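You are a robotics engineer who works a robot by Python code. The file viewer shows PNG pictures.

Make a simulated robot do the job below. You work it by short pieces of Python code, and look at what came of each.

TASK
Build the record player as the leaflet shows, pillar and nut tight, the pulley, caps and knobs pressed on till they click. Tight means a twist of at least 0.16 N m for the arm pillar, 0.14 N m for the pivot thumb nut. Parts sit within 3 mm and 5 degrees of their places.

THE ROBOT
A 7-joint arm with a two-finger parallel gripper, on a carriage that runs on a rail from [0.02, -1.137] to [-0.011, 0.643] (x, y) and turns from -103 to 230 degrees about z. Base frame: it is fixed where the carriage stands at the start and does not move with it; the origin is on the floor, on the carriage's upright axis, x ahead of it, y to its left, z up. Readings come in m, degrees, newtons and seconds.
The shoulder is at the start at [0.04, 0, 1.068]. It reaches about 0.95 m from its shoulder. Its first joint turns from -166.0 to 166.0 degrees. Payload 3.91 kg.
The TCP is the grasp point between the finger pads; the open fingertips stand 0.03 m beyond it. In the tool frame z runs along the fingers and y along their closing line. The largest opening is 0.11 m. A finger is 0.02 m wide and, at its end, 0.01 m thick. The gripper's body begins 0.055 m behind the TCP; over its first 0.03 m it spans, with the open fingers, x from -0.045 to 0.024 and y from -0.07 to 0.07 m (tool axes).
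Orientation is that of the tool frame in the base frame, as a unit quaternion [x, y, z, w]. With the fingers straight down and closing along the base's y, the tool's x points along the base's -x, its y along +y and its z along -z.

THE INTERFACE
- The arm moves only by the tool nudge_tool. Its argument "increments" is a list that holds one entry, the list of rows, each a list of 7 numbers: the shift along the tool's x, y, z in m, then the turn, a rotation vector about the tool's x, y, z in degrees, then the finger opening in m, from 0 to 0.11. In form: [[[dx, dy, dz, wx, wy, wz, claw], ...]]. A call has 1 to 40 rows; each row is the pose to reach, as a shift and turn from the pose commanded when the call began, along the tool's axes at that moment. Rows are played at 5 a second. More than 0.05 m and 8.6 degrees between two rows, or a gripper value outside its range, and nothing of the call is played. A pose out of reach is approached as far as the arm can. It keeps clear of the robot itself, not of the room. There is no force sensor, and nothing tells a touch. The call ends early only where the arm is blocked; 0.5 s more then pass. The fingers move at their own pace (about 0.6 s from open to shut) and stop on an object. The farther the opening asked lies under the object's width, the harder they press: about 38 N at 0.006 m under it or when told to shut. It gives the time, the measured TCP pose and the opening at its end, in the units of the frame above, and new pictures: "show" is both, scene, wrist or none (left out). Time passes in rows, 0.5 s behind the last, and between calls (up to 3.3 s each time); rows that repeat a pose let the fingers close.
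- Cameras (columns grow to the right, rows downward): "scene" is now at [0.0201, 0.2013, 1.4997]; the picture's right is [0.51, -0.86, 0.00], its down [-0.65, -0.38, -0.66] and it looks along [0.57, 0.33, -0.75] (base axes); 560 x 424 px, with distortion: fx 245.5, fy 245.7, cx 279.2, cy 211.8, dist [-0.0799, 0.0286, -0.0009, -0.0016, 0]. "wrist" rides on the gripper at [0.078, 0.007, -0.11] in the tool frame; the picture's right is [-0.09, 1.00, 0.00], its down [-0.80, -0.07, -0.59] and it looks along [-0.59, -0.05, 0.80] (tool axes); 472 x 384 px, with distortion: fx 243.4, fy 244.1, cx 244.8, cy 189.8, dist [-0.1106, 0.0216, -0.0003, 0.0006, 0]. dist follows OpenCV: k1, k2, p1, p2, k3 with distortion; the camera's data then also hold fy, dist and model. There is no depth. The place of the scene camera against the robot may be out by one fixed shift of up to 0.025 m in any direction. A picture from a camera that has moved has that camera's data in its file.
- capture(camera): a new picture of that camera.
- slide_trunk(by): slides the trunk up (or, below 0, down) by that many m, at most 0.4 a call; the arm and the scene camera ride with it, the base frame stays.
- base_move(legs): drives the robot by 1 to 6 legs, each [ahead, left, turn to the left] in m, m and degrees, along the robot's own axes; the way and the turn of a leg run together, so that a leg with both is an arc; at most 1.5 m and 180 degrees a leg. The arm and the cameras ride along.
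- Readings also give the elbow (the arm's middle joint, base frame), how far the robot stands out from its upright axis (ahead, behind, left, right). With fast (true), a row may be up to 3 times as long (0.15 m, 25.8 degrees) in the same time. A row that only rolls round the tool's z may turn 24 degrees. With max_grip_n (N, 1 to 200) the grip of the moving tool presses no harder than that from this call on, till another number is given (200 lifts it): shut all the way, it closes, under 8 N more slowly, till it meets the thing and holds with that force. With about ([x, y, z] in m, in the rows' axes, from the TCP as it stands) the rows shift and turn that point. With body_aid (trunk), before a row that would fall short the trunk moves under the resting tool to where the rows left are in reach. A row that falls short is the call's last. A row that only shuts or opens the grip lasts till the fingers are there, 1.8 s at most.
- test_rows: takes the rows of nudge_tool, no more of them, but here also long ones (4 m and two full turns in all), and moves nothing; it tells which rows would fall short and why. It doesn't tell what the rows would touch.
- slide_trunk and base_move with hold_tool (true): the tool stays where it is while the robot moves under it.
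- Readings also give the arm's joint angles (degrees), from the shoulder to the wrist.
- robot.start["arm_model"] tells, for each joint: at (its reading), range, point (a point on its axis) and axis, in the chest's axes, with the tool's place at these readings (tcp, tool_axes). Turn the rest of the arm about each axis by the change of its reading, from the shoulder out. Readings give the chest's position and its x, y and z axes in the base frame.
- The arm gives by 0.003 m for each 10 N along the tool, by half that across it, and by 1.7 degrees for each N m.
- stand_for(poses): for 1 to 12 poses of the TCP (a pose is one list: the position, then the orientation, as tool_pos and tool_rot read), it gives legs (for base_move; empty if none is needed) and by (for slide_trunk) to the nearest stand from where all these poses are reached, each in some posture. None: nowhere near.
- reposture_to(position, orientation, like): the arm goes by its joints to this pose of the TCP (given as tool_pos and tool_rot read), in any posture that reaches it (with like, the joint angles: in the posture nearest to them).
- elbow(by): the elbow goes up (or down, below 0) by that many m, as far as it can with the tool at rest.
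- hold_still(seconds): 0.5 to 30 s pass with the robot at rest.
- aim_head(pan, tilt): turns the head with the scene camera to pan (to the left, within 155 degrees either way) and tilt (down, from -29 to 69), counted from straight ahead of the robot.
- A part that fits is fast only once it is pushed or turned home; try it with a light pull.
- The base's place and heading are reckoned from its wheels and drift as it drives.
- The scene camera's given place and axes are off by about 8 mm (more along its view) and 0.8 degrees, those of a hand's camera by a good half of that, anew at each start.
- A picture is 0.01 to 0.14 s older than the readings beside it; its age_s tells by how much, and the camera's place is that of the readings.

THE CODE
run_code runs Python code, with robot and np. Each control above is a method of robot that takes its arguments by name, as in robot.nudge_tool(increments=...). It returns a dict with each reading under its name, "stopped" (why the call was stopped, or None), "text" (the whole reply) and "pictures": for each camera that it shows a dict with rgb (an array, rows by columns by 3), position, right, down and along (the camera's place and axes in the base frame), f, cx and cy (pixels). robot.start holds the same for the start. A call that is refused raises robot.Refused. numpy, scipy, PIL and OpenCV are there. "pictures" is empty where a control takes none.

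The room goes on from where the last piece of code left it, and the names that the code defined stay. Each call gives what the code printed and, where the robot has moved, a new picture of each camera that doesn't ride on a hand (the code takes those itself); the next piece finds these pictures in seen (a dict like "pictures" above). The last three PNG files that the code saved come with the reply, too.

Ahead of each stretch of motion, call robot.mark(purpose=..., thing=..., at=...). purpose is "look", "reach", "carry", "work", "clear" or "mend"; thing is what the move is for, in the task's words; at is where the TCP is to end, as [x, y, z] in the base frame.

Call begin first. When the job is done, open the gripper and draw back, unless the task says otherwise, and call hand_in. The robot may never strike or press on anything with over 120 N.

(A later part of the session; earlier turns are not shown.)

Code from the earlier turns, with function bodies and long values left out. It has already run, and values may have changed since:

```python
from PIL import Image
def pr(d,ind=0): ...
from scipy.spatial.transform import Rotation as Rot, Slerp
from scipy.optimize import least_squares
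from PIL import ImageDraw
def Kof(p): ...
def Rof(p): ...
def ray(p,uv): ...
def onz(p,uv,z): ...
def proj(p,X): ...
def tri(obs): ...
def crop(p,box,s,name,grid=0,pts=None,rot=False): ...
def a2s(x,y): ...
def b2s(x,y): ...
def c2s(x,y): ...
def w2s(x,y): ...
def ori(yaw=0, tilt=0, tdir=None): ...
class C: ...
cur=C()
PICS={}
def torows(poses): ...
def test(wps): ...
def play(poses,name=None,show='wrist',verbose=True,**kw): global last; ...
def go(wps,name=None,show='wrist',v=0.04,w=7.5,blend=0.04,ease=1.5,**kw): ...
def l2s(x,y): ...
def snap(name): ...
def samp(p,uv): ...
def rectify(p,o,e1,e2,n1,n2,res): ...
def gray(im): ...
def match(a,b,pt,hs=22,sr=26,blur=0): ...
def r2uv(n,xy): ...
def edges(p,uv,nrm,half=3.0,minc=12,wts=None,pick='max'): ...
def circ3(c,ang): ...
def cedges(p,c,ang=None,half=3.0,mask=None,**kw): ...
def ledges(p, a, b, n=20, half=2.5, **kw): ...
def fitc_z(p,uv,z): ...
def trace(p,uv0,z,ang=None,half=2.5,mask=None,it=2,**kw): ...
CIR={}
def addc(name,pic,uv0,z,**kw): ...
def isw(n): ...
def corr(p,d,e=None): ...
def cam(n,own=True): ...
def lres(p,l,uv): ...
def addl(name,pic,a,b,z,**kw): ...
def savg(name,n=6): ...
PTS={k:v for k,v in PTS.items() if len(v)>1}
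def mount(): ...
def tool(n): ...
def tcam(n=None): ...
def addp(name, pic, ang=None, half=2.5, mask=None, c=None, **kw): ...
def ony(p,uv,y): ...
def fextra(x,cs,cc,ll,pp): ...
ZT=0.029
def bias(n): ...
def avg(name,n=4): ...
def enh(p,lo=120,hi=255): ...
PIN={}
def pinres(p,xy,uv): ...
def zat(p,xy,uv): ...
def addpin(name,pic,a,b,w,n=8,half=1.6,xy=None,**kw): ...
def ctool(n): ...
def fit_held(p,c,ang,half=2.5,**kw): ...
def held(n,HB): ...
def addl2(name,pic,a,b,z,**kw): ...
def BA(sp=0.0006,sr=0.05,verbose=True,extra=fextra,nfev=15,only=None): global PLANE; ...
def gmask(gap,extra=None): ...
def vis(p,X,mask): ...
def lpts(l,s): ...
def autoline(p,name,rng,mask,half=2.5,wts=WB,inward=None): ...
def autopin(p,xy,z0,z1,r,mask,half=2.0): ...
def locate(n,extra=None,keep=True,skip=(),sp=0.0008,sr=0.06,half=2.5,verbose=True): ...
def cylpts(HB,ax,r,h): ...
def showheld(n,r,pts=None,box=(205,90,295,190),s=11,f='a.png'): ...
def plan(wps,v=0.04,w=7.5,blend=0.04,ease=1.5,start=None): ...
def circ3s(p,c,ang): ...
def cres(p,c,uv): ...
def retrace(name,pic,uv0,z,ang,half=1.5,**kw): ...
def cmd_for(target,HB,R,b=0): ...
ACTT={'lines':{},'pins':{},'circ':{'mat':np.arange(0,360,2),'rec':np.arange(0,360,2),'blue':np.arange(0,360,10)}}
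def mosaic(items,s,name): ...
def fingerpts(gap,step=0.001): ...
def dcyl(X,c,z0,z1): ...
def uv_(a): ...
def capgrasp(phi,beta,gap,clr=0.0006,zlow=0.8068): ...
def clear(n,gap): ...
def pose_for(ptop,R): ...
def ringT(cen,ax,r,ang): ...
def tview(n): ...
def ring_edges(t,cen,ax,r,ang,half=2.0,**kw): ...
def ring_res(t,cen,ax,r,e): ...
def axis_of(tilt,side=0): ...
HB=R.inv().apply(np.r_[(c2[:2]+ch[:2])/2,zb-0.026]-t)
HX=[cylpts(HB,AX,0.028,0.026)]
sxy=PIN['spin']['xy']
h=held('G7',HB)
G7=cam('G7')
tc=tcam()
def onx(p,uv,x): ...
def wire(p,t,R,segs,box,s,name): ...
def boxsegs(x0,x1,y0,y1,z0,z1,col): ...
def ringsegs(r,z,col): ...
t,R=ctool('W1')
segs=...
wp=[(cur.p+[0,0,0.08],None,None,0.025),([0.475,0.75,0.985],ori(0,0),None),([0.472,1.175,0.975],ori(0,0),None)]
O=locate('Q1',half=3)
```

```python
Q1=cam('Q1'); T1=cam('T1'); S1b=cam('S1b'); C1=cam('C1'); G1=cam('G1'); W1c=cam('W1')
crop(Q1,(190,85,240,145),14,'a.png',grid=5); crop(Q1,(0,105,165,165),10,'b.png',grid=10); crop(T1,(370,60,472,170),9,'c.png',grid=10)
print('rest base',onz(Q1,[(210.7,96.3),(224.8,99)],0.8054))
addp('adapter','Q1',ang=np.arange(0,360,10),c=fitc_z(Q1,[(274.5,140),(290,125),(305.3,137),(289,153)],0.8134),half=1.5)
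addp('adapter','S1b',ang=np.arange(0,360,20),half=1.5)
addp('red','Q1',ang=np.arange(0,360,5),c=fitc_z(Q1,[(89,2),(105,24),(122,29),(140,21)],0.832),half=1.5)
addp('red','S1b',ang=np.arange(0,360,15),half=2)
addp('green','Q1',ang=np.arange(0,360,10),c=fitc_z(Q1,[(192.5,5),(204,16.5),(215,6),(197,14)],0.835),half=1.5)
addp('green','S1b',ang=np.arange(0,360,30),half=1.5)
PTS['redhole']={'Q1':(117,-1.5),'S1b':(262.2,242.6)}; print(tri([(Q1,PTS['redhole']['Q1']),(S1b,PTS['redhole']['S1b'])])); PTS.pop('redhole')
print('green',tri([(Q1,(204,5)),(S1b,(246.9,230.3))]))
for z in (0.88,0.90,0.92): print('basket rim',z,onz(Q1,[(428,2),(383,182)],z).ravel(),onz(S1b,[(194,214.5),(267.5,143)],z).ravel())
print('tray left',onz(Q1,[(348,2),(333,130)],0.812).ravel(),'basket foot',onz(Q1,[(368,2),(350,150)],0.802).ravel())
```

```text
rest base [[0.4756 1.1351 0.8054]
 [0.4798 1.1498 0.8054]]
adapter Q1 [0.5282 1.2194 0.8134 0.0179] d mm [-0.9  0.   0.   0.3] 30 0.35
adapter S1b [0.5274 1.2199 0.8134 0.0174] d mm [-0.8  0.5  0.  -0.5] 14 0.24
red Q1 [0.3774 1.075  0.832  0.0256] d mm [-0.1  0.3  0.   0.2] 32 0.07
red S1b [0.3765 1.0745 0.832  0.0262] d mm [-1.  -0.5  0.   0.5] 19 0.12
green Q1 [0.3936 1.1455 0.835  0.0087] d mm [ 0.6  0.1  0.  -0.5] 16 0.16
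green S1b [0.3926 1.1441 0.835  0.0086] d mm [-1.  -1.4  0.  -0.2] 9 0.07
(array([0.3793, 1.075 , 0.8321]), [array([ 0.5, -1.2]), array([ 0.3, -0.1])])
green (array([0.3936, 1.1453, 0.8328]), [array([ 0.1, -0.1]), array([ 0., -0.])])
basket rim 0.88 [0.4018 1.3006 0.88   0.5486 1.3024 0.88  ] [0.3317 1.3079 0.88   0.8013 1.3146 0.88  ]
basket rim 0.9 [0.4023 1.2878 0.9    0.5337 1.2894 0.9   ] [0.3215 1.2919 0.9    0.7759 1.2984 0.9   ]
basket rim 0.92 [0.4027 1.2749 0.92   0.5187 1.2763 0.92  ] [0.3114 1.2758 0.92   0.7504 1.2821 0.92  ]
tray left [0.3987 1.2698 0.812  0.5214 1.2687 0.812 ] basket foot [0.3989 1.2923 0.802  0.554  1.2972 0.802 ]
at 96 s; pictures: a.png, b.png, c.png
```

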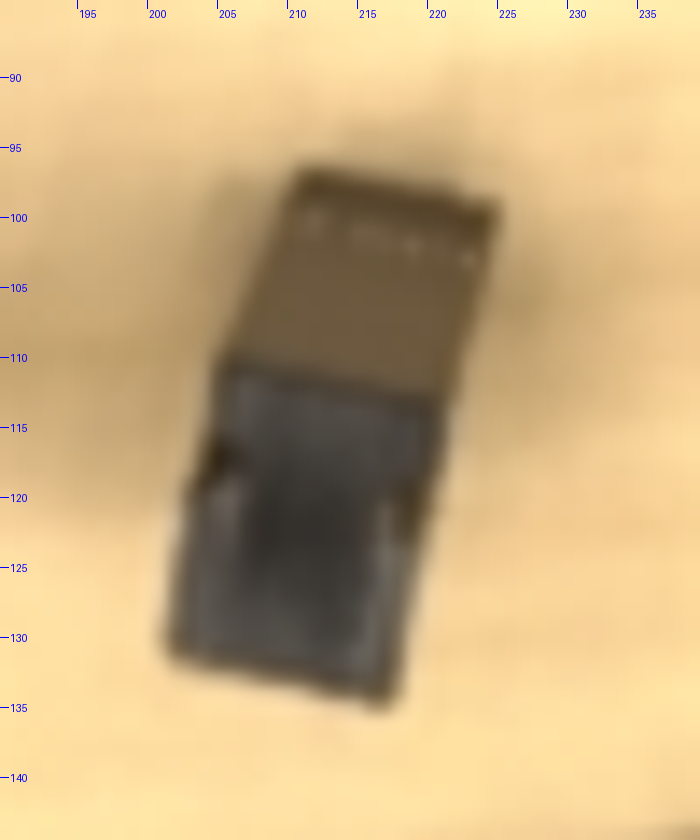

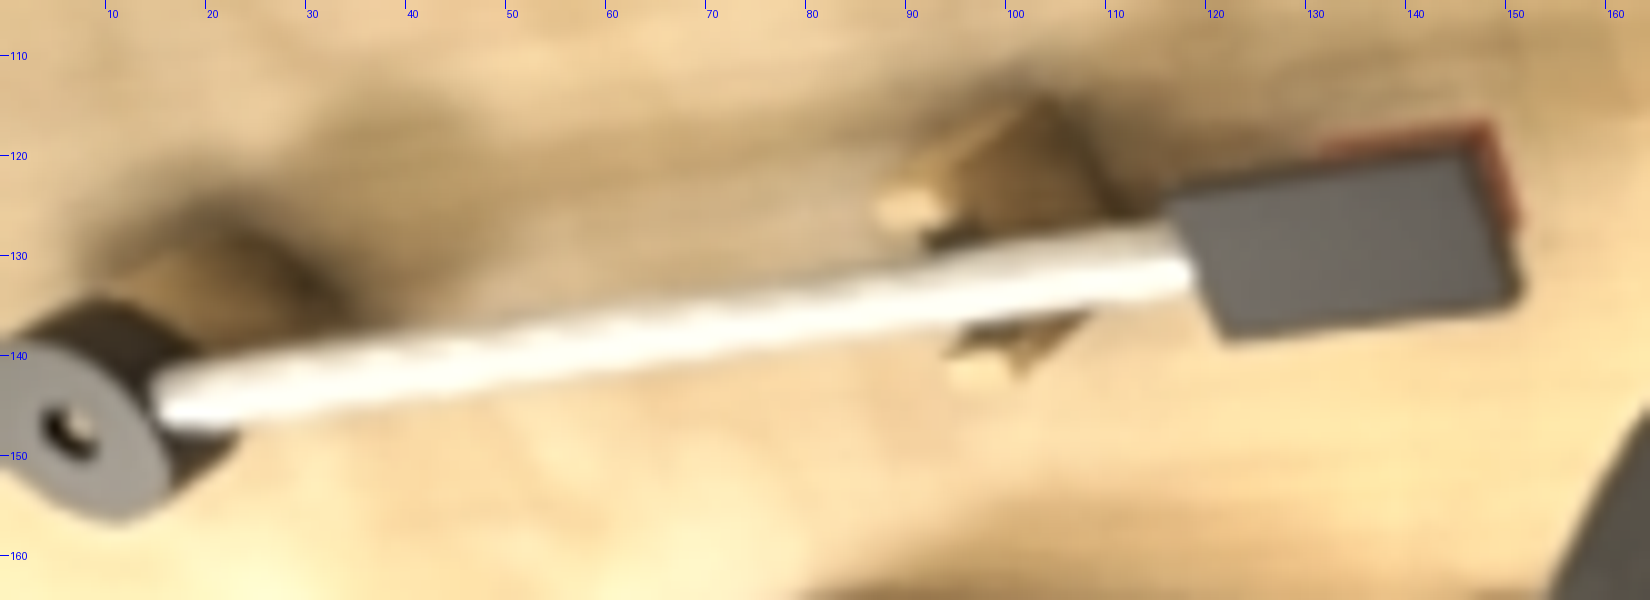

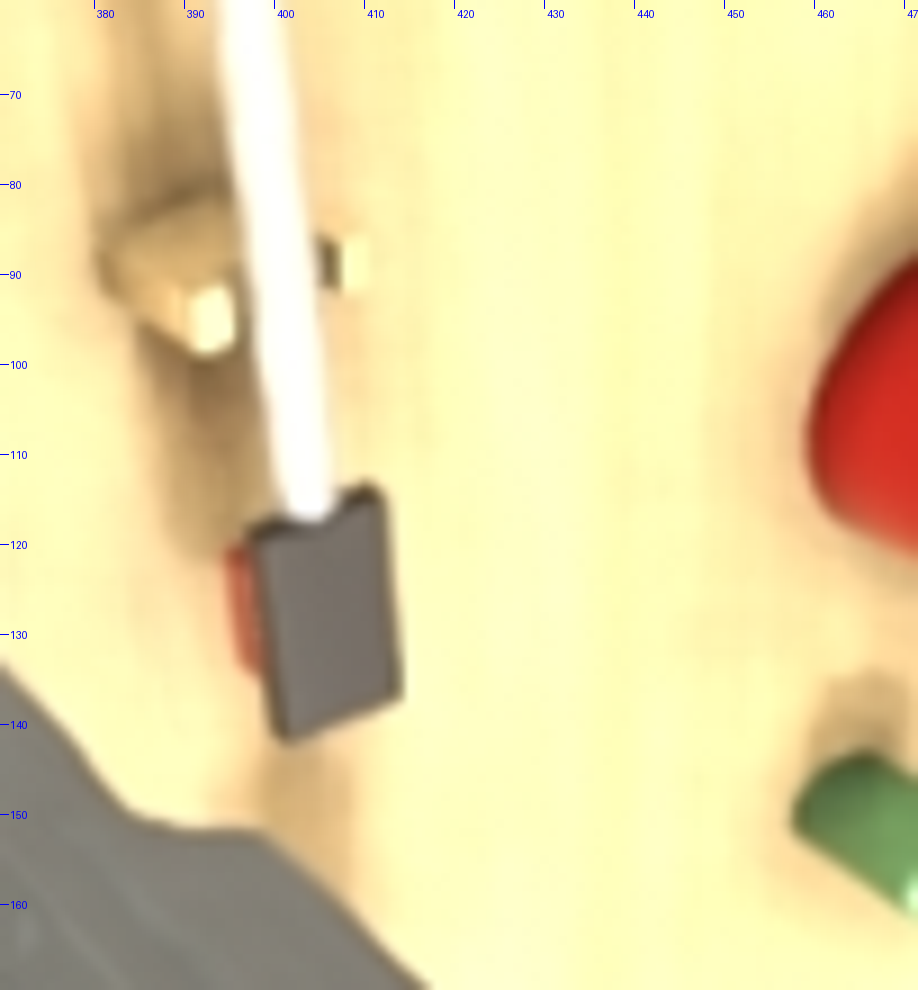

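```python
for a,b in [((116.5,124.5),(411.5,113.5)),((145.5,120),(414,137)),((151.5,135),(401.5,142)),((122,138.5),(398.5,119.5))]: print('head',tri([(Q1,a),(T1,b)]))
print('pivot',tri([(Q1,(6.5,147.7)),(W1c,(394.6,102.8)),(C1,(2,46.7))]))
print('fork',tri([(Q1,(97.5,141.8)),(T1,(393,95))]),tri([(Q1,(90.5,125.3)),(T1,(408.5,88.5))]),tri([(Q1,(97.5,141.8)),(C1,(133.7,7.5))]))
print('tail stud top',tri([(G1,(305.3,194)),(W1c,(371.5,106))]))
print('tail end',tri([(G1,(291.3,188)),(W1c,(361.3,107.5))]),tri([(G1,(291,175.8)),(W1c,(361,99.3))]))
print('pillar stud',tri([(G1,(407.8,100)),(W1c,(435,41.5))]))
print('rest h',zat(Q1,[0.4756,1.1351],(205.3,110.3)),zat(Q1,[0.4798,1.1498],(221.2,113)))
for z in (0.85,0.855,0.86): print(z,onz(Q1,[(201.3,131.2),(217.5,135),(203,119),(219,122.5)],z).ravel())
print('nut',CIR['nut']['c'],'purple',onz(cam('M1'),(469,175),0.815))
print('lever tip',tri([(cam('B2'),(46,88.5)),(G1,(128.5,158))]))
```

```text
head (array([0.4848, 1.0378, 0.8369]), [array([-0.5, -0.4]), array([-0.4,  0.4])])
head (array([0.4836, 1.0709, 0.8379]), [array([-0.1, -0.1]), array([-0.1,  0.1])])
head (array([0.5   , 1.072 , 0.8374]), [array([-0.3, -0.2]), array([-0.2,  0.2])])
head (array([0.5009, 1.0386, 0.8374]), [array([-0., -0.]), array([-0.,  0.])])
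pivot (array([0.4955, 0.8917, 0.8378]), [array([ 0.4, -0.2]), array([0. , 0.1]), array([-0.6,  0.1])])
fork (array([0.5028, 1.0069, 0.8343]), [array([-0.1, -0.1]), array([-0.1,  0.1])]) (array([0.4838, 1.0067, 0.8336]), [array([-0.1, -0.1]), array([-0.1,  0.1])]) (array([0.5032, 1.0065, 0.8336]), [array([-0.1, -0. ]), array([0.1, 0. ])])
tail stud top (array([0.4949, 0.8547, 0.8484]), [array([-0.9, -0.6]), array([0.5, 0.3])])
tail end (array([0.5011, 0.8472, 0.8325]), [array([0.3, 0.3]), array([-0.2, -0.2])]) (array([0.4911, 0.847 , 0.8284]), [array([0., 0.]), array([-0., -0.])])
pillar stud (array([0.4161, 0.8997, 0.8757]), [array([0., 0.]), array([-0., -0.])])
rest h 0.8506992675365403 0.8505177890696178
0.85 [0.4961 1.1281 0.85   0.5014 1.1432 0.85   0.4841 1.1319 0.85   0.4889 1.1464 0.85  ]
0.855 [0.494  1.1292 0.855  0.4992 1.144  0.855  0.4824 1.1329 0.855  0.487  1.1471 0.855 ]
0.86 [0.492  1.1304 0.86   0.4971 1.1448 0.86   0.4806 1.134  0.86   0.4852 1.1478 0.86  ]
nut [0.5774 0.864  0.82   0.0121] purple [0.6203 0.8784 0.815 ]
lever tip (array([0.4499, 0.7294, 0.8533]), [array([-0. ,  0.2]), array([ 0.1, -0. ])])
at 96 s; pictures: none, as the robot has not moved
```

```python
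AM=robot.start['arm_model']; A_at=np.array(AM['at']); A_p=np.array(AM['point']); A_a=np.array(AM['axis']); A_a/=np.linalg.norm(A_a,axis=1)[:,None]; A_rng=np.array(AM['range'])
def fk(q,chest=None):
    ch=np.array(last['chest position']) if chest is None else chest; CA=np.array(last['chest axes']).T
    R=np.eye(3);t=np.zeros(3);P=[];AXS=[]
    for i in range(7):
        P.append(R@A_p[i]+t); AXS.append(R@A_a[i]); Q=Rot.from_rotvec(A_a[i]*np.radians(q[i]-A_at[i])).as_matrix()
        t=t+R@(A_p[i]-Q@A_p[i]); R=R@Q
    Rb=Rot.from_euler('z',last['robot x, y, heading'][2],degrees=True).as_matrix()
    return Rb@(R@np.array(AM['tcp'])+t)+ch,Rot.from_matrix(Rb@R@np.array(AM['tool_axes']).T),np.array(P)@Rb.T+ch,np.array(AXS)@Rb.T
def iktrack(q,poses):
    q=np.array(q,float); out=[]
    for p,R,*_ in poses:
        for it in range(30):
            t,Rr,P,AXS=fk(q); e=np.r_[p-t,(R*Rr.inv()).as_rotvec()*0.3]
            if np.abs(e).max()<1e-4: break
            J=np.vstack([np.cross(AXS,t-P).T,AXS.T*0.3]); dq=J.T@np.linalg.solve(J@J.T+1e-4*np.eye(6),e); q=q+np.degrees(dq)*min(1,0.2/np.abs(dq).max())
        out.append(q.copy())
    return np.array(out)
t,R,P,_=fk(last['joint angles']); print(t,last['tool_pos'],P[3],last['elbow'])
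def side(psi,theta): return ori(psi+90,90-theta,psi)   # fingers toward azimuth psi, theta below level, camera on the right
Rs=side(-2,10); print(Rs.as_matrix().T)
cp_=CIR['platter']['c']; sxy=PIN['spin']['xy']
def side_pose(cen,Rdisc,d,R): return np.array(cen)-R.apply([0,0,Rdisc-d+ZT])
pk=side_pose([cp_[0],cp_[1],0.845],0.095,0.018,Rs); Rpl=side(-65,3); ppl=side_pose([*sxy,0.883],0.095,0.018,Rpl); print(pk,ppl)
route=[([0.48,1.176,0.975],Rs,0.068),(pk-Rs.apply([0,0,0.035]),Rs,None),(pk,Rs,None),(pk+[0,0,0.1],side(-2,4),None),(np.array([0.50,0.80,0.97]),side(-38,3),None),(ppl+[0,0,0.07],Rpl,None),(ppl,Rpl,None)]
pl=plan(route); Q=iktrack(last['joint angles'],pl)
for k in range(0,len(pl),3): print(pl[k][0],np.round(Q[k]),fk(Q[k])[2][3])
print(np.round(Q[-1]))
test([(q[0],q[1],0.068) for q in route])
```

```text
[0.472  1.1727 0.9752] [0.4707, 1.1742, 0.9756] [0.2305 0.9076 1.2291] [0.2311, 0.912, 1.2283]
[[-0.0349 -0.9994 -0.    ]
 [-0.1735  0.0061 -0.9848]
 [ 0.9842 -0.0344 -0.1736]]
[0.5242 1.1747 0.8634] [0.4383 0.5191 0.8885]
[0.4722 1.175  0.975 ] [-57.  60. -13.  44.  10.  77.  46.] [0.2284 0.9115 1.2247]
[0.4737 1.1752 0.975 ] [-63.  62. -19.  43.  -2.  77.  39.] [0.1992 0.9343 1.2158]
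[0.4753 1.1754 0.975 ] [-71.  62. -25.  49. -15.  71.  32.] [0.1606 0.9523 1.2168]
[0.4769 1.1756 0.975 ] [-79.  62. -32.  59. -28.  61.  29.] [0.1168 0.9662 1.2181]
[0.4782 1.1758 0.9747] [-88.  64. -41.  71. -42.  49.  31.] [0.0697 0.9787 1.2092]
[0.4806 1.176  0.968 ] [-96.  70. -52.  81. -58.  37.  40.] [0.0216 0.9933 1.1735]
[0.5146 1.175  0.8658] [-90.  83. -50.  71. -57.  37.  46.] [0.0593 1.0063 1.0909]
[0.5221 1.1426 0.9635] [-94.  76. -57.  80. -60.  37.  46.] [0.0364 1.0014 1.1395]
[0.5144 1.0229 0.9661] [-98.  74. -60.  97. -59.  36.  52.] [0.0143 0.9975 1.1568]
[0.5067 0.9032 0.9682] [-98.  73. -62. 110. -58.  35.  56.] [0.0146 0.9956 1.1643]
[0.4959 0.7839 0.9691] [-95.  73. -64. 121. -58.  32.  61.] [0.0354 0.9968 1.1606]
[0.4707 0.6667 0.9646] [-89.  77. -66. 130. -58.  26.  66.] [0.07   0.999  1.1405]
[0.445  0.5496 0.9598] [-80.  84. -69. 135. -61.  17.  73.] [0.133  0.9926 1.0955]
[0.4383 0.5191 0.8885] [-75.  92. -61. 132. -56.  17.  79.] [0.1621 0.9824 1.0331]
[-75.  92. -61. 132. -56.  17.  79.]
every row is in reach
at 96 s; pictures: scene
```

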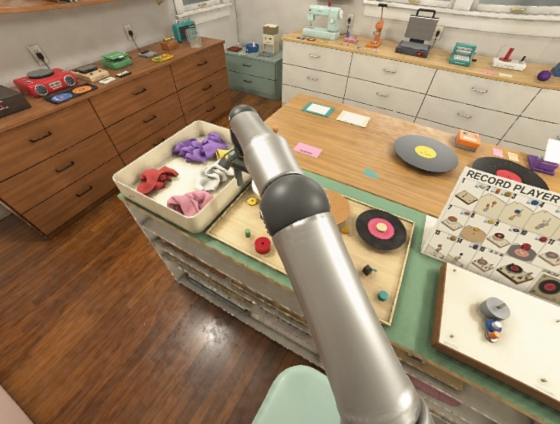

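```python
def boxpts(x0,x1,y0,y1,z0,z1,st=0.004):
    g=np.stack(np.meshgrid(*[np.linspace(a,b,max(2,int(abs(b-a)/st)+1)) for a,b in((x0,x1),(y0,y1),(z0,z1))],indexing='ij'),-1)
    m=np.ones(g.shape[:3],bool); m[1:-1,1:-1,1:-1]=False; return g[m]
def cylsurf(r,z0,z1):
    a=np.radians(np.arange(0,360,8)); return np.vstack([np.c_[r*np.cos(a),r*np.sin(a),np.full(len(a),z)] for z in np.linspace(z0,z1,max(2,int(abs(z1-z0)/0.005)))])
_sp=np.random.default_rng(0).normal(size=(900,3)); _sp/=np.linalg.norm(_sp,axis=1)[:,None]
BODY={'body':boxpts(-0.028,0.026,-0.057,0.057,-0.055,-0.093),'lump':boxpts(-0.046,-0.02,-0.04,0.04,-0.06,-0.10),'flange':cylsurf(0.045,-0.093,-0.17),'wrist':_sp*0.06+[0,0,-0.205],'cam':boxpts(0.045,0.105,-0.015,0.028,-0.085,-0.14)}
def handparts(gap): 
    d=dict(BODY); d['fing']=fingerpts(gap,0.002); return d
def dbox(X,c,ang,hx,hy,z0,z1):
    a=np.radians(ang); D=X[:,:2]-c; q=np.abs(np.c_[D@[np.cos(a),np.sin(a)],D@[-np.sin(a),np.cos(a)],X[:,2]-(z0+z1)/2])-[hx,hy,(z1-z0)/2]
    return np.linalg.norm(np.maximum(q,0),axis=1)+np.minimum(q.max(1),0)
def CY(x,y,r,z0,z1): return lambda X:dcyl(X,(x,y,0,r),z0,z1)
def BX(x,y,a,hx,hy,z0,z1): return lambda X:dbox(X,np.array([x,y]),a,hx,hy,z0,z1)
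FL=0.8054
OBS={'floor':BX(0.542,0.957,1,0.205,0.313,0.7,FL),'table':BX(0.55,1.0,1,0.26,0.85,0.5,0.801),
'rimF':BX(0.332,0.955,1,0.004,0.316,0.7,0.8125),'rimB':BX(0.739,0.96,1,0.004,0.316,0.7,0.8125),'rimR':BX(0.542,0.6485,1,0.207,0.004,0.7,0.8125),'rimL':BX(0.53,1.272,1,0.207,0.004,0.7,0.8125),
'basket':BX(0.54,1.45,1,0.24,0.17,0.8,0.915),'rest':BX(0.487,1.1397,-16,0.011,0.008,FL,0.857),'adapter':CY(0.528,1.2195,0.018,FL,0.8144),'green':CY(0.3936,1.1453,0.009,FL,0.836),'red':CY(0.378,1.075,0.026,FL,0.833),
'tube':BX(0.4938,0.965,1,0.004,0.075,0.825,0.838),'head':BX(0.4923,1.055,2,0.0085,0.018,0.82,0.838),'fork':BX(0.4935,1.0067,1,0.0125,0.005,FL,0.835),'pivot':CY(0.4955,0.8917,0.0135,FL,0.839),'tail':BX(0.496,0.865,1,0.006,0.018,0.823,0.833),'tstud':CY(0.496,0.855,0.003,0.83,0.85),
'pillar':CY(0.416,0.8997,0.016,FL,0.856),'pstud':CY(0.416,0.8997,0.004,FL,0.877),'pink':CY(0.5624,1.0577,0.013,FL,0.8235),'nut':CY(0.5774,0.864,0.0125,FL,0.822),'purple':CY(0.622,0.885,0.012,FL,0.824),'teal':CY(0.4072,0.6852,0.013,FL,0.8235),
'cue':BX(0.4595,0.749,-30,0.008,0.012,FL,0.836),'lever':BX(0.4535,0.738,-26,0.004,0.016,0.83,0.857),
'platter':CY(0.6284,1.1709,0.0952,0.8314,0.8514),'mat':CY(0.6319,0.9641,0.09,0.827,0.8304),'rec':CY(0.635,0.7568,0.0875,0.828,0.8302),
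'plinth':BX(0.4695,0.377,1.75,0.1262,0.162,0.7,0.8491),'spindle':CY(0.4831,0.4231,0.0032,0.85,0.913),'hub':CY(0.4831,0.4231,0.028,0.85,0.8853),'idler':CY(0.4385,0.4219,0.016,0.85,0.8815),'motor':CY(0.4142,0.4212,0.0125,0.85,0.858),'pulley':CY(0.4142,0.4212,0.007,0.85,0.878),
'spd':CY(0.3668,0.51,0.003,0.85,0.863),'vol':CY(0.3712,0.3195,0.003,0.85,0.863),'lamp':CY(0.575,0.518,0.004,0.85,0.863),
'leaflet':lambda X:np.maximum(np.maximum((0.6261+0.573*(X[:,2]-0.8)-0.0235*(X[:,1]-0.4)-X[:,0])*0.868,X[:,2]-1.06),np.maximum(X[:,1]-0.625,0.18-X[:,1]))}
def coll(poses,skip=(),extra=None,lim=0.015):
    best={}
    for p,R,g in poses:
        hp=handparts(g)
        if extra is not None: hp['held']=extra
        for k,Pt in hp.items():
            X=R.apply(Pt)+p
            for o_,f in OBS.items():
                if o_ in skip or (k,o_) in skip: continue
                d=f(X).min()
                if d<lim and d<best.get((k,o_),9): best[(k,o_)]=d
    return {f'{k[0]}-{k[1]}':round(float(v*1e3),1) for k,v in sorted(best.items(),key=lambda kv:kv[1])}
def disc_grip(cen,zpiv,zmid,Rd,rs,psi,theta,d,up=0.0):
    # tool pose when the disc, tipped about the far edge of its stand, lies flat between the pads
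    u=uv_(psi); piv=np.r_[cen[:2],zpiv]+rs*u; Q=Rot.from_rotvec(np.radians(theta)*np.array([-u[1],u[0],0]))
    c=piv+Q.apply(np.r_[cen[:2],zmid]-piv)+[0,0,up]; R=side(psi,theta); return side_pose(c,Rd,d,R),R,c
for psi in (-3,-5,-7):
    pk,Rs,cc_=disc_grip(cp_,0.8454,0.8414,0.095,0.012,psi,10,0.018,0.001)
    print(psi,pk,coll([(pk-uv_(psi)*s+[0,0,h],Rs,0.068) for s,h in[(0,0),(0.015,0),(0.03,0),(0.03,0.02),(0.03,0.05)]]))
pk,Rs,cc_=disc_grip(cp_,0.8454,0.8414,0.095,0.012,-5,10,0.018,0.001); u=uv_(-5)
ph=pk-u*0.035+[0,0,0.085]
pl=plan([(ph+[0,0,0.02],side(-5,22),0.068),(ph,Rs,None)]); print(len(pl),coll(pl,lim=0.03))
```

```text
-3 [0.5237 1.1765 0.863 ] {'body-green': 3.0, 'fing-platter': 4.6, 'flange-green': 7.4, 'fing-floor': 8.5, 'body-floor': 11.0, 'fing-table': 12.9, 'body-rest': 13.3, 'cam-green': 14.5}
-5 [0.524  1.1802 0.863 ] {'fing-platter': 4.6, 'fing-floor': 8.5, 'body-floor': 11.0, 'body-green': 11.1, 'fing-adapter': 11.6, 'flange-green': 12.3, 'fing-table': 12.9, 'cam-green': 14.1}
-7 [0.5244 1.1838 0.863 ] {'fing-platter': 4.6, 'wrist-basket': 4.9, 'fing-adapter': 7.9, 'fing-floor': 8.5, 'body-floor': 11.0, 'fing-table': 12.9, 'cam-green': 14.1}
18 {}
at 96 s; pictures: none, as the robot has not moved
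```

```python
robot.mark(purpose='reach',thing='platter',at=list(pk))
play(pl,'Q2'); avg('Q2'); print(last['text'])
ACTT['circ']={'mat':np.arange(0,360,2),'platter':np.arange(0,360,2),'adapter':np.arange(0,360,10)}
Q2=cam('Q2'); 
def view(n,f='a.png',pts=None,s=4,rot=0):
    crop(PICS[n],(0,0,472,250),s,f,grid=20,pts=pts)
    if rot: Image.open(f).rotate(rot,expand=True).save(f)
view('Q2',pts=np.vstack([proj(Q2,circ3(cp_,np.arange(0,360,6))),proj(Q2,circ3(np.r_[cp_[:2],0.8314,cp_[3]],np.arange(90,270,6)))]),rot=-90,s=3)
```

```text
Q2 t 100.4 pos [0.4888 1.1845 0.9449] err mm [-0.3  1.3 -3.1] rot err [-0.13 -0.06  0.24] gap 0.0682 J [-94.0, 74.6, -51.9, 74.5, -50.8, 40.0, 35.5] chest z 1.0679
t: 100.4
tool_pos: [0.4888, 1.1845, 0.9449]
tool_rot: [-0.519, 0.563, -0.474, 0.435]
finger_gap: 0.0682
joint angles: [-94.0, 74.6, -51.9, 74.5, -50.8, 40.0, 35.5]
elbow: [0.0375, 1.0013, 1.1463]
joints allow a turn about the tool's z of: [200.0, -210.0]
trunk travel left (down, up): [-0.513, 0.077]
robot x, y, heading: [-0.0096, 0.6274, -0.4]
stands out: [0.534, 0.209, 0.635, 1.977]
chest position: [-0.0099, 0.627, 1.0679]
chest axes: [[1.0, -0.0056, 0.0], [0.0056, 1.0, 0.0], [0.0, 0.0, 1.0]]
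head pan, tilt: [30.4, 48.8]
at 100 s; pictures: scene, a.png
```

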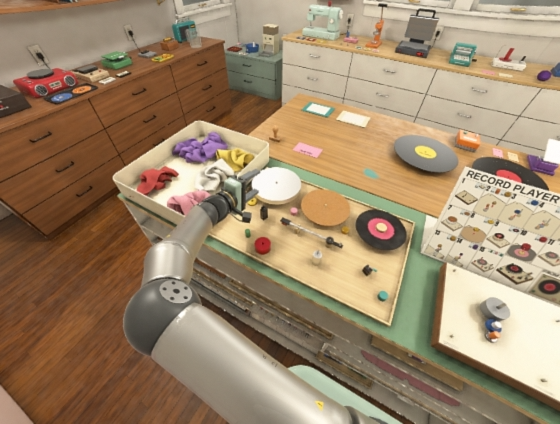

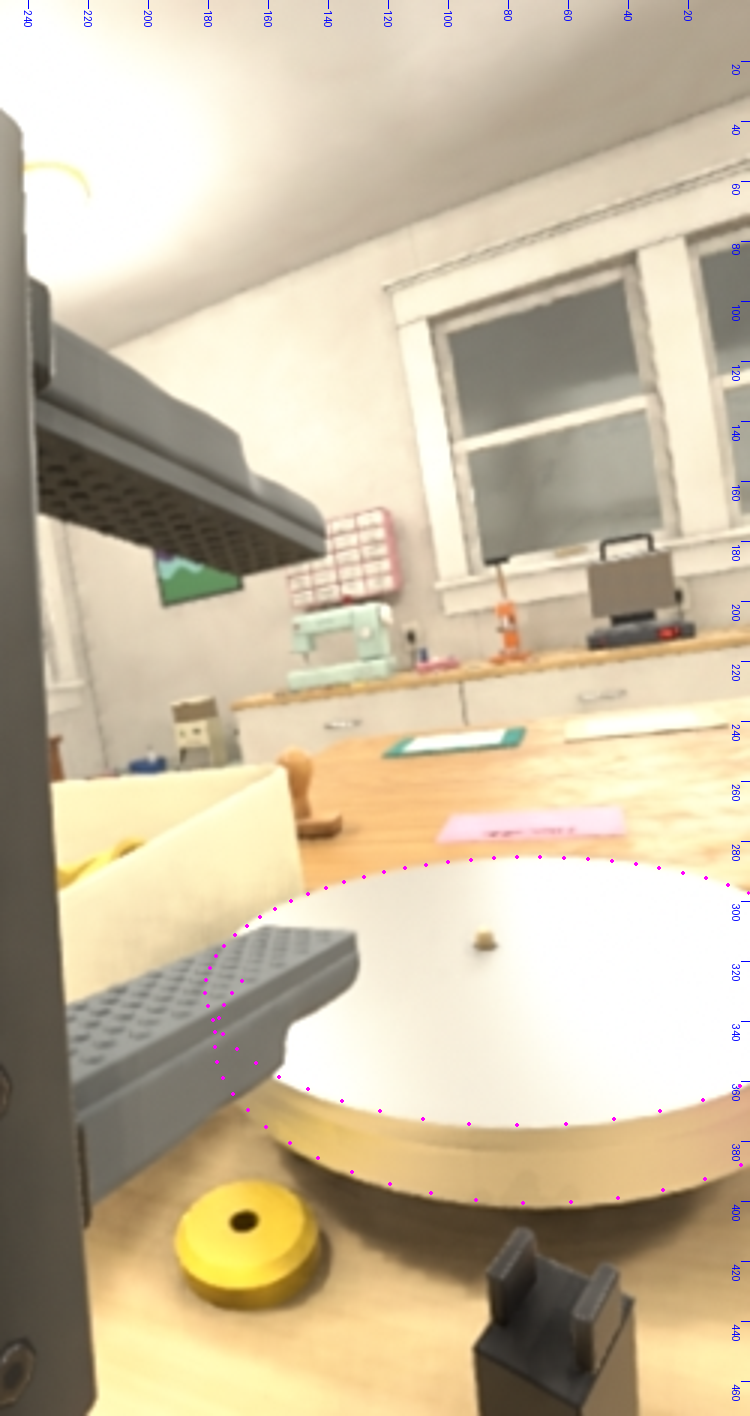

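```python
O=locate('Q2',half=3,skip=('adapter',)); t,R=ctool('Q2'); b=t-cur.p; print('rot err',np.degrees((R*Rs.inv()).as_rotvec()))
Q2=cam('Q2'); e=cedges(Q2,np.r_[cp_[:2],0.8314,cp_[3]],np.arange(150,240,3),3)
for z in (0.8304,0.8314,0.8324): print(z,np.round(np.median(cres(Q2,np.r_[cp_[:2],z,cp_[3]],e)),2))
pa=pk-u*0.027
go([(pa-b*[1,1,0.5]+[0,0,0.003],Rs,None,0.02)],'Q3'); avg('Q3'); O=locate('Q3',half=3,skip=('adapter',)); t,R=ctool('Q3'); print('off',(t-pa)*1e3,last['elbow'])
Q3=cam('Q3'); view('Q3',pts=np.vstack([o[2] for o in O]),rot=-90,s=3)
crop(Q3,(240,0,400,200),7,'b.png',grid=20); Image.open('b.png').rotate(-90,expand=True).save('b.png')
```

```text
locate Q2 [ 1.53  0.19 -0.32] [0.03 0.04 0.  ] sd [0.55 0.42 0.43] {'dp': (6, 4.4), 'platter': (89, 4.3)} track [-0.06  0.43 -2.89]
rot err [-0.1708  0.0561  0.1535]
0.8304 0.71
0.8314 -0.51
0.8324 -1.66
Q3 t 102.8 pos [0.4956 1.1823 0.8661] err mm [-1.6  0.2 -1.3] rot err [-0.13 -0.06  0.24] gap 0.0682 J [-91.6, 83.5, -50.5, 69.1, -49.8, 40.7, 40.5] chest z 1.0679
locate Q3 [0.83 0.15 0.14] [-0.02  0.05  0.  ] sd [0.84 0.57 0.21] {'dp': (6, 1.9), 'platter': (108, 8.2)} track [-0.07  0.27 -1.76]
off [-0.0018 -0.1685  2.6863] [0.0491, 1.0075, 1.0876]
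at 103 s; pictures: scene, a.png, b.png
```

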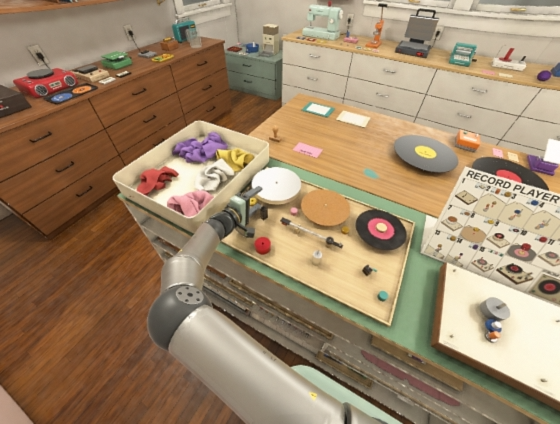

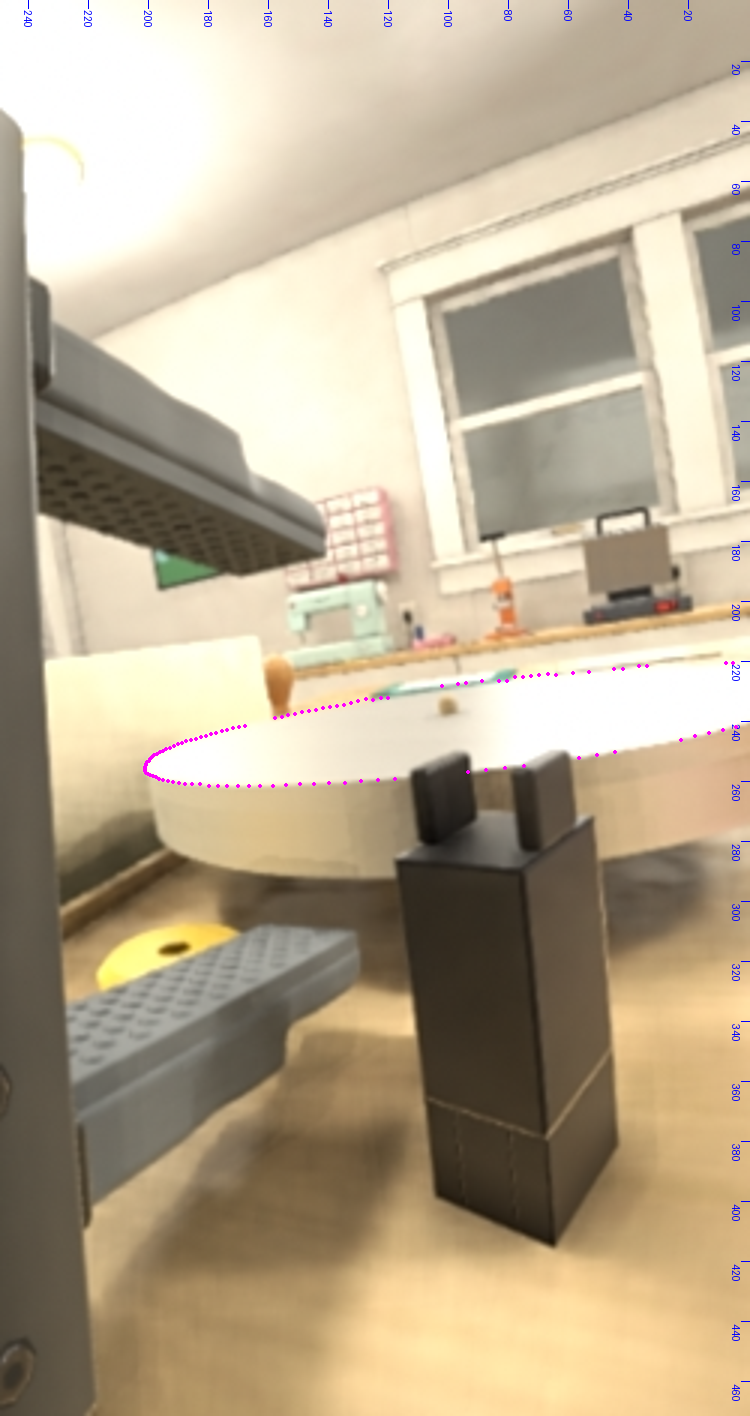

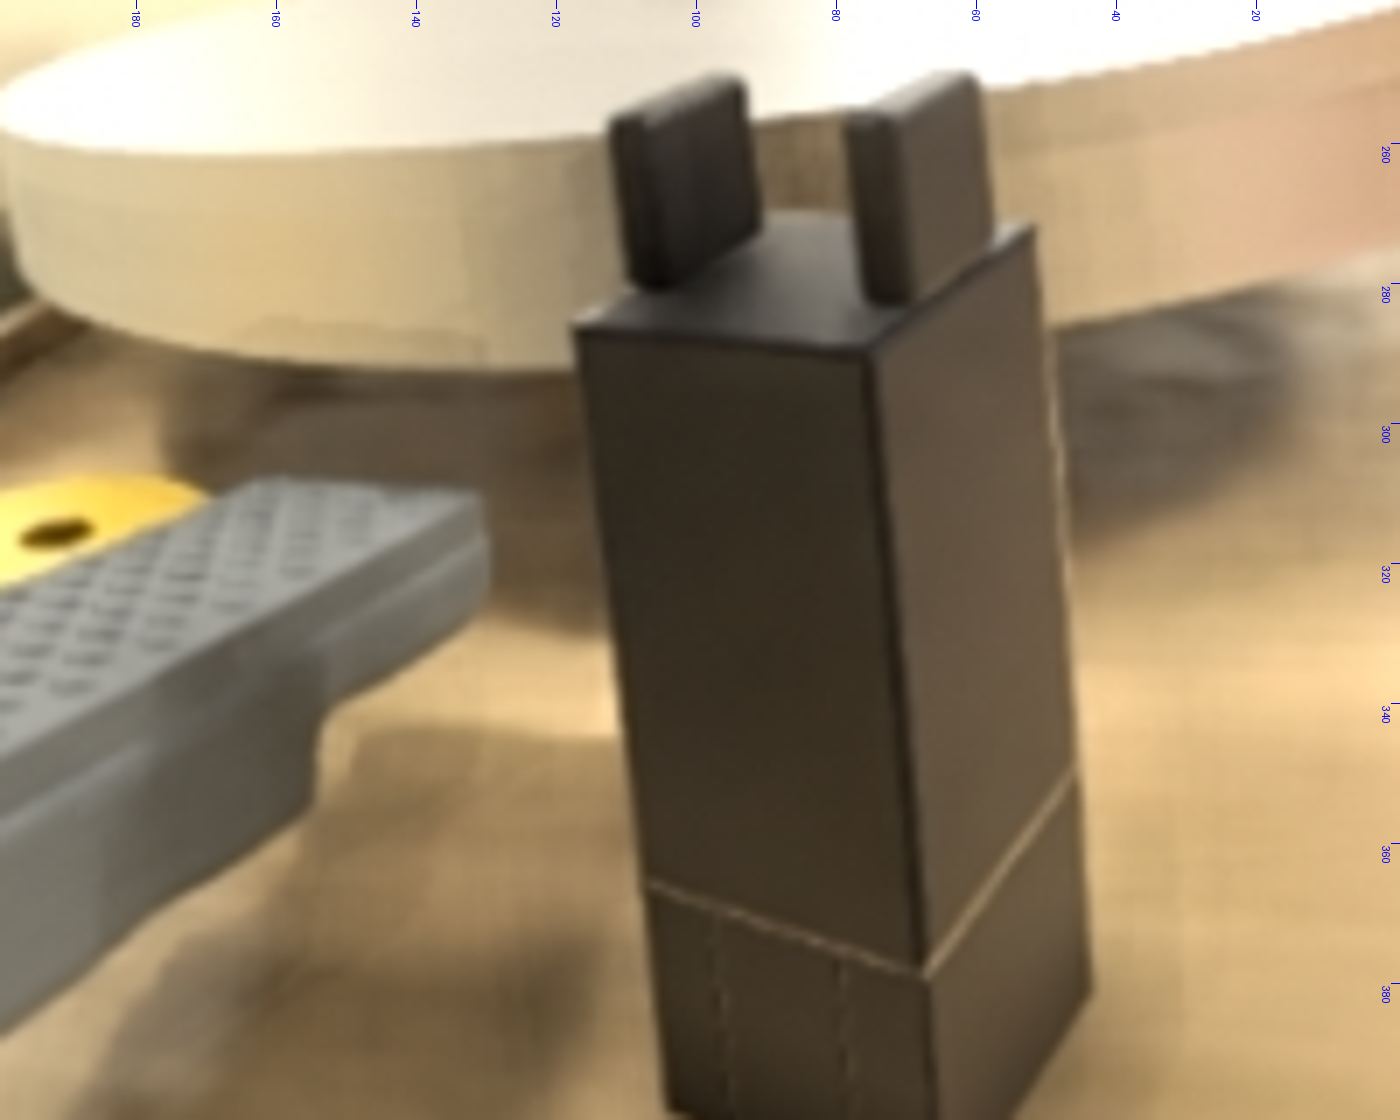

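```python
b=t-cur.p
ps=plan([(pk-b-u*0.02,Rs,None,0.006),(pk-b,Rs,None,0.01)],blend=0.003)
ps+=[(ps[-1][0],Rs,g) for g in np.arange(0.064,0.0299,-0.0042)]
play(ps,'Q4'); avg('Q4')
t,R=ctool('Q4'); print('off',(t-pk)*1e3)
view('Q4',rot=-90,s=3)
```

```text
Q4 t 106.2 pos [0.5242 1.1805 0.8636] err mm [ 0.1  0.6 -1.1] rot err [-0.08  0.23  0.06] gap 0.0305 J [-88.0, 84.5, -50.4, 65.5, -50.0, 40.2, 39.3] chest z 1.0679
off [-0.6835  0.5635 -0.5039]
at 106 s; pictures: scene, a.png
```

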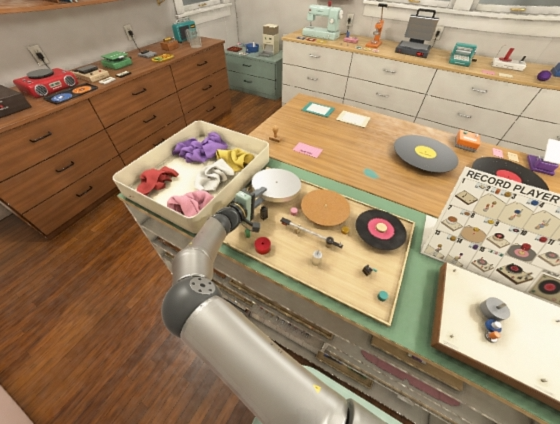

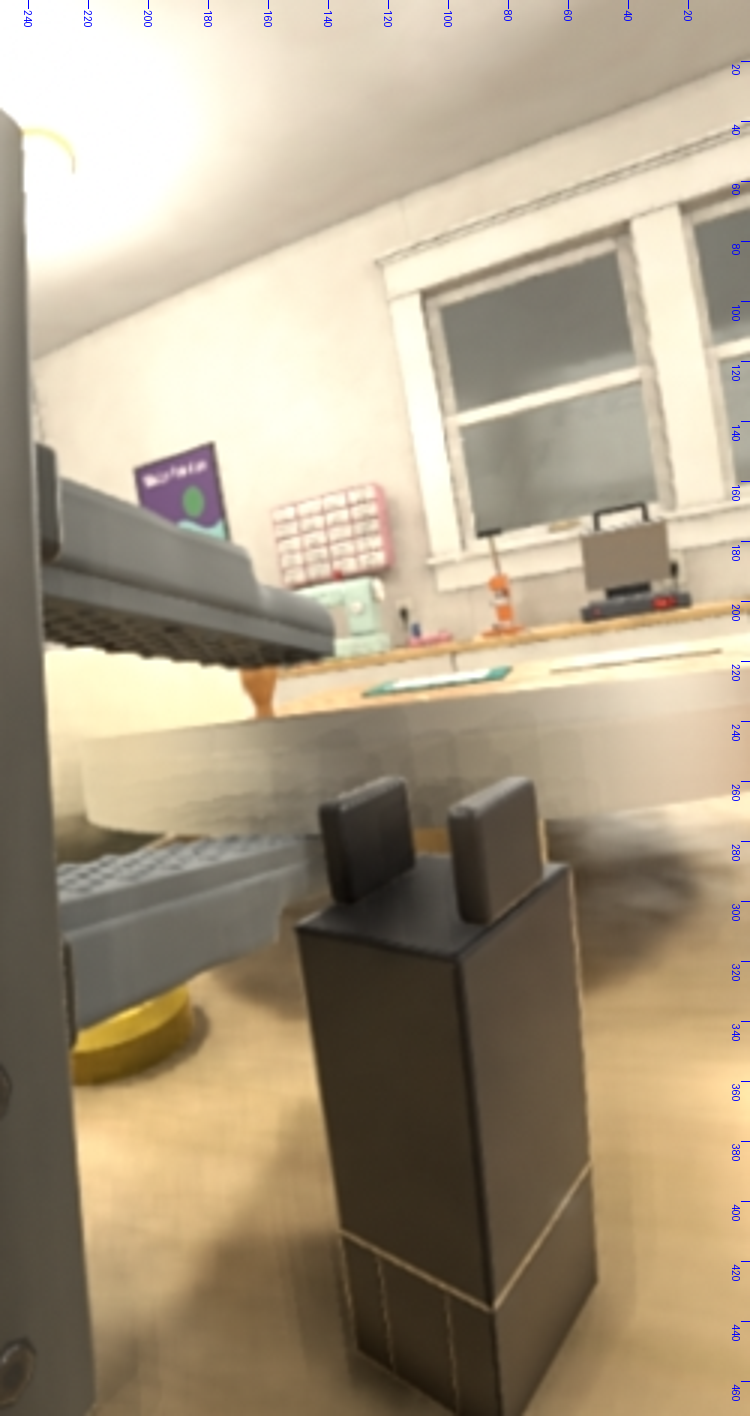

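```python
def dring(x,Rd,h,ang):
    # disc in the tool frame: centre x[:3], turned by x[3:5] about tool x and z; h along its axis (+ is down); ang 0 = toward the hand, 90 = camera side
    a=np.radians(ang); L=np.c_[Rd*np.sin(a),np.full(len(a),h),-Rd*np.cos(a)]
    return Rot.from_rotvec([x[3],0,x[4]]).apply(L)+x[:3]
def curve_edges(t,X,X2,half,mask=None,**kw):
    uv,ok=vis(t,X,mask); tg=proj(t,X2)-uv; n=np.c_[tg[:,1],-tg[:,0]]; n/=np.linalg.norm(n,axis=1)[:,None]
    if ok.sum()==0: return np.zeros((0,2))
    return edges(t,uv[ok],n[ok],half,**kw)[0]
def curve_res(t,X,e):
    q=proj(t,X); D=np.linalg.norm(e[:,None]-q[None],axis=2); k=np.clip(D.argmin(1),1,len(q)-2); tg=q[k+1]-q[k-1]; n=np.c_[tg[:,1],-tg[:,0]]; n/=np.linalg.norm(n,axis=1)[:,None]
    return ((e-q[k])*n).sum(1)
def tangent(t,x,Rd,hs):
    a=np.arange(-80,30,0.25); out=[]
    for h in hs:
        X=dring(x,Rd,h,a); v=X-t['position']; k=np.argmax(np.arctan2(-v[:,0],v[:,2])); out.append(X[k])
    return np.array(out)
def fit_platter(n,x0,prior=None,half=3,mask=None,Rd=0.095,T=0.0204):
    t=tview(n); x=np.array(x0,float); A=np.arange(-34,75,1.5); Af=np.arange(-42,100,0.5); hs=np.linspace(-0.007,0.007,10)
    for it in range(3):
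        hf=half if it==0 else 1.6
        et=curve_edges(t,dring(x,Rd,-T/2,A),dring(x,Rd,-T/2,A+.2),hf,mask,minc=8); eb=curve_edges(t,dring(x,Rd,T/2,A),dring(x,Rd,T/2,A+.2),hf,mask,minc=8)
        es=curve_edges(t,tangent(t,x,Rd,hs),tangent(t,x,Rd,hs+0.0005),hf,None,minc=5)
        def f(x):
            r=[curve_res(t,dring(x,Rd,-T/2,Af),et)/0.3,curve_res(t,dring(x,Rd,T/2,Af),eb)/0.3]
            if len(es): r.append(curve_res(t,tangent(t,x,Rd,np.linspace(-0.011,0.011,8)),es)/0.3)
            r.append((x-x0)/np.array(prior if prior is not None else [0.005,0.005,0.005,0.1,0.1])); return np.concatenate(r)
        s=least_squares(f,x,x_scale=[1e-3]*3+[1e-2]*2,loss='cauchy',diff_step=None); x=s.x
    sd=np.sqrt(np.diag(np.linalg.inv(s.jac.T@s.jac)))
    print(n,'centre in tool',x[:3]*1e3,'tilt',np.degrees(x[3:]),'sd',np.round(sd[:3]*1e3,2),len(et),len(eb),len(es),'cost',round(s.cost,1))
    crop(t,(200,0,310,240),7,'a.png',grid=10,pts=np.vstack([et,eb,es])); Image.open('a.png').rotate(-90,expand=True).save('a.png')
    return x
t,R=ctool('Q4'); c0=R.inv().apply(np.r_[cp_[:2],0.8432]-t); print(c0)
mk=np.zeros((384,472),np.uint8); mk[65:147,255:]=1; mk[225:]=1
best=None
for a0 in (-0.04,0.04):
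    tv=tview('Q4'); print(a0,proj(tv,dring(np.r_[c0,a0,0],0.095,-0.0102,np.array([-30,0,30,60]))).ravel())
x=fit_platter('Q4',np.r_[c0,-0.04,0],half=5,mask=mk); print('world centre',t+R.apply(x[:3]))
```

```text
[0.0007 0.0002 0.1074]
-0.04 [233.9414 216.5785 221.9347 166.0761 211.3334  63.4519 212.0569 -17.3196]
0.04 [243.6017 216.8049 236.4037 165.7997 225.3893  62.2561 219.2019 -18.4033]
Q4 centre in tool [  3.6514  -3.8416 103.0227] tilt [ 0.9066 -0.1506] sd [0.8  2.   0.81] 30 8 2 cost 31.7
world centre [0.6247 1.1684 0.848 ]
at 106 s; pictures: a.png
```

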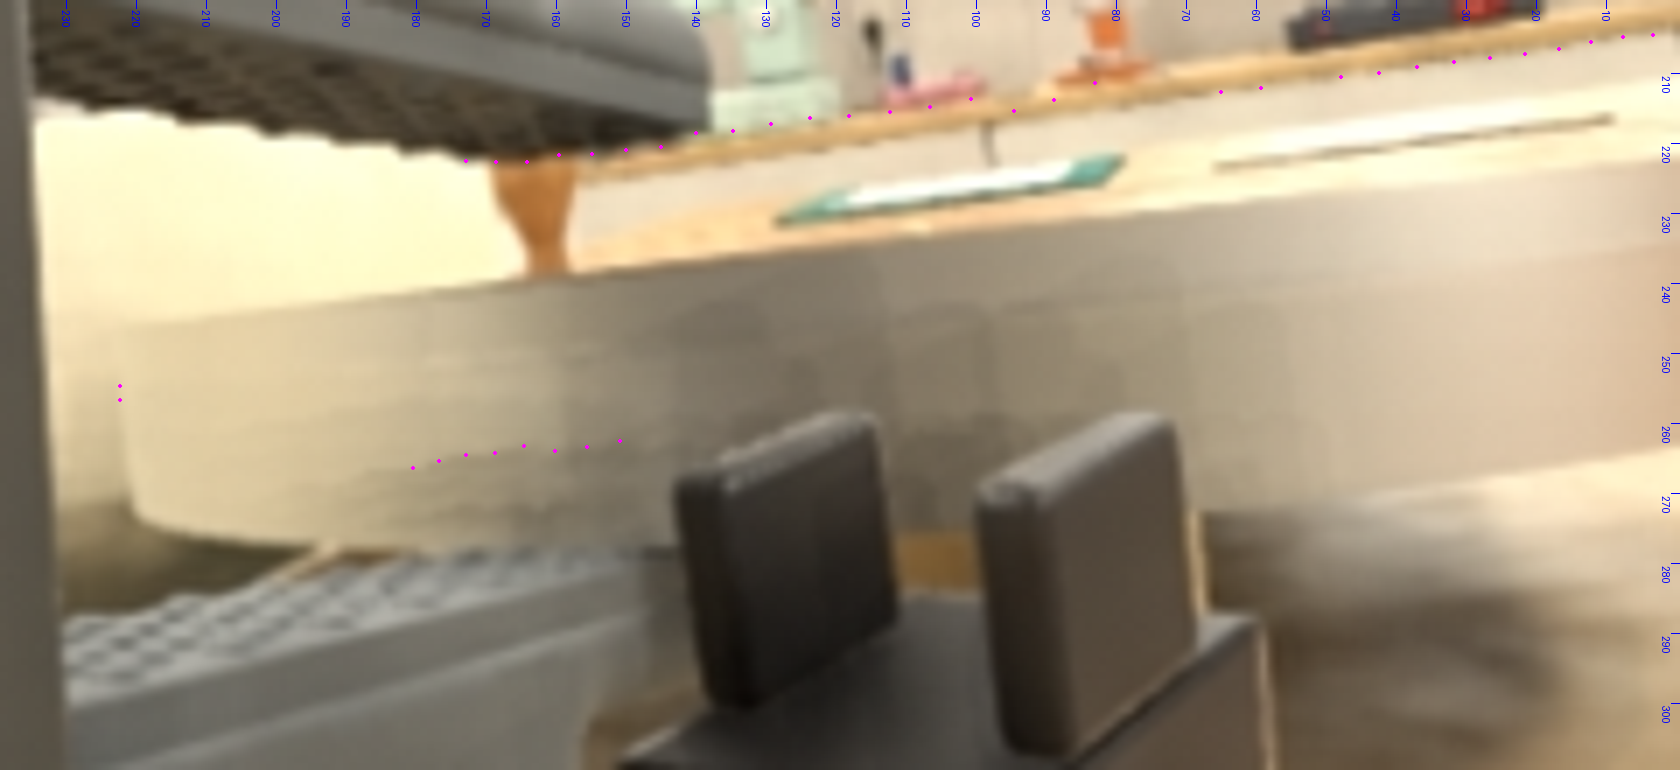

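```python
def init_platter(n,x0,top,bot,tan=None,Rd=0.095,T=0.0204,prior=(0.001,0.003,0.001,0.1,0.05)):
    t=tview(n); Af=np.arange(-42,100,0.5)
    def f(x):
        r=[curve_res(t,dring(x,Rd,-T/2,Af),np.array(top,float))/0.5,curve_res(t,dring(x,Rd,T/2,Af),np.array(bot,float))/0.5,(x-x0)/np.array(prior)]
        if tan is not None: r.append(curve_res(t,tangent(t,x,Rd,np.linspace(-0.011,0.011,8)),np.array(tan,float))/0.5)
        return np.concatenate(r)
    s=least_squares(f,x0,x_scale=[1e-3]*3+[1e-2]*2); print('init',s.x[:3]*1e3,np.degrees(s.x[3:]),s.cost); return s.x
x=init_platter('Q4',np.r_[c0,0.05,0],[(244,200),(238.8,160),(232.7,105),(222.5,10)],[(277,200),(277.7,160),(272.5,60),(264.5,5)],[(256,222.4)])
x=fit_platter('Q4',x,prior=[0.001,0.002,0.001,0.03,0.03],half=1.6,mask=mk); print('world centre',t+R.apply(x[:3]),'axis',(R*Rot.from_rotvec([x[3],0,x[4]])).apply([0,-1,0]))
```

```text
init [ -0.5095  -0.8649 107.7232] [ 3.8237 -0.0094] 3.8297444097986437
Q4 centre in tool [ -1.9747  -0.4176 108.8803] tilt [3.5289 0.0011] sd [0.26 0.27 0.27] 58 37 8 cost 20.6
world centre [0.6303 1.1735 0.8435] axis [ 0.1162 -0.0073  0.9932]
at 106 s; pictures: a.png
```

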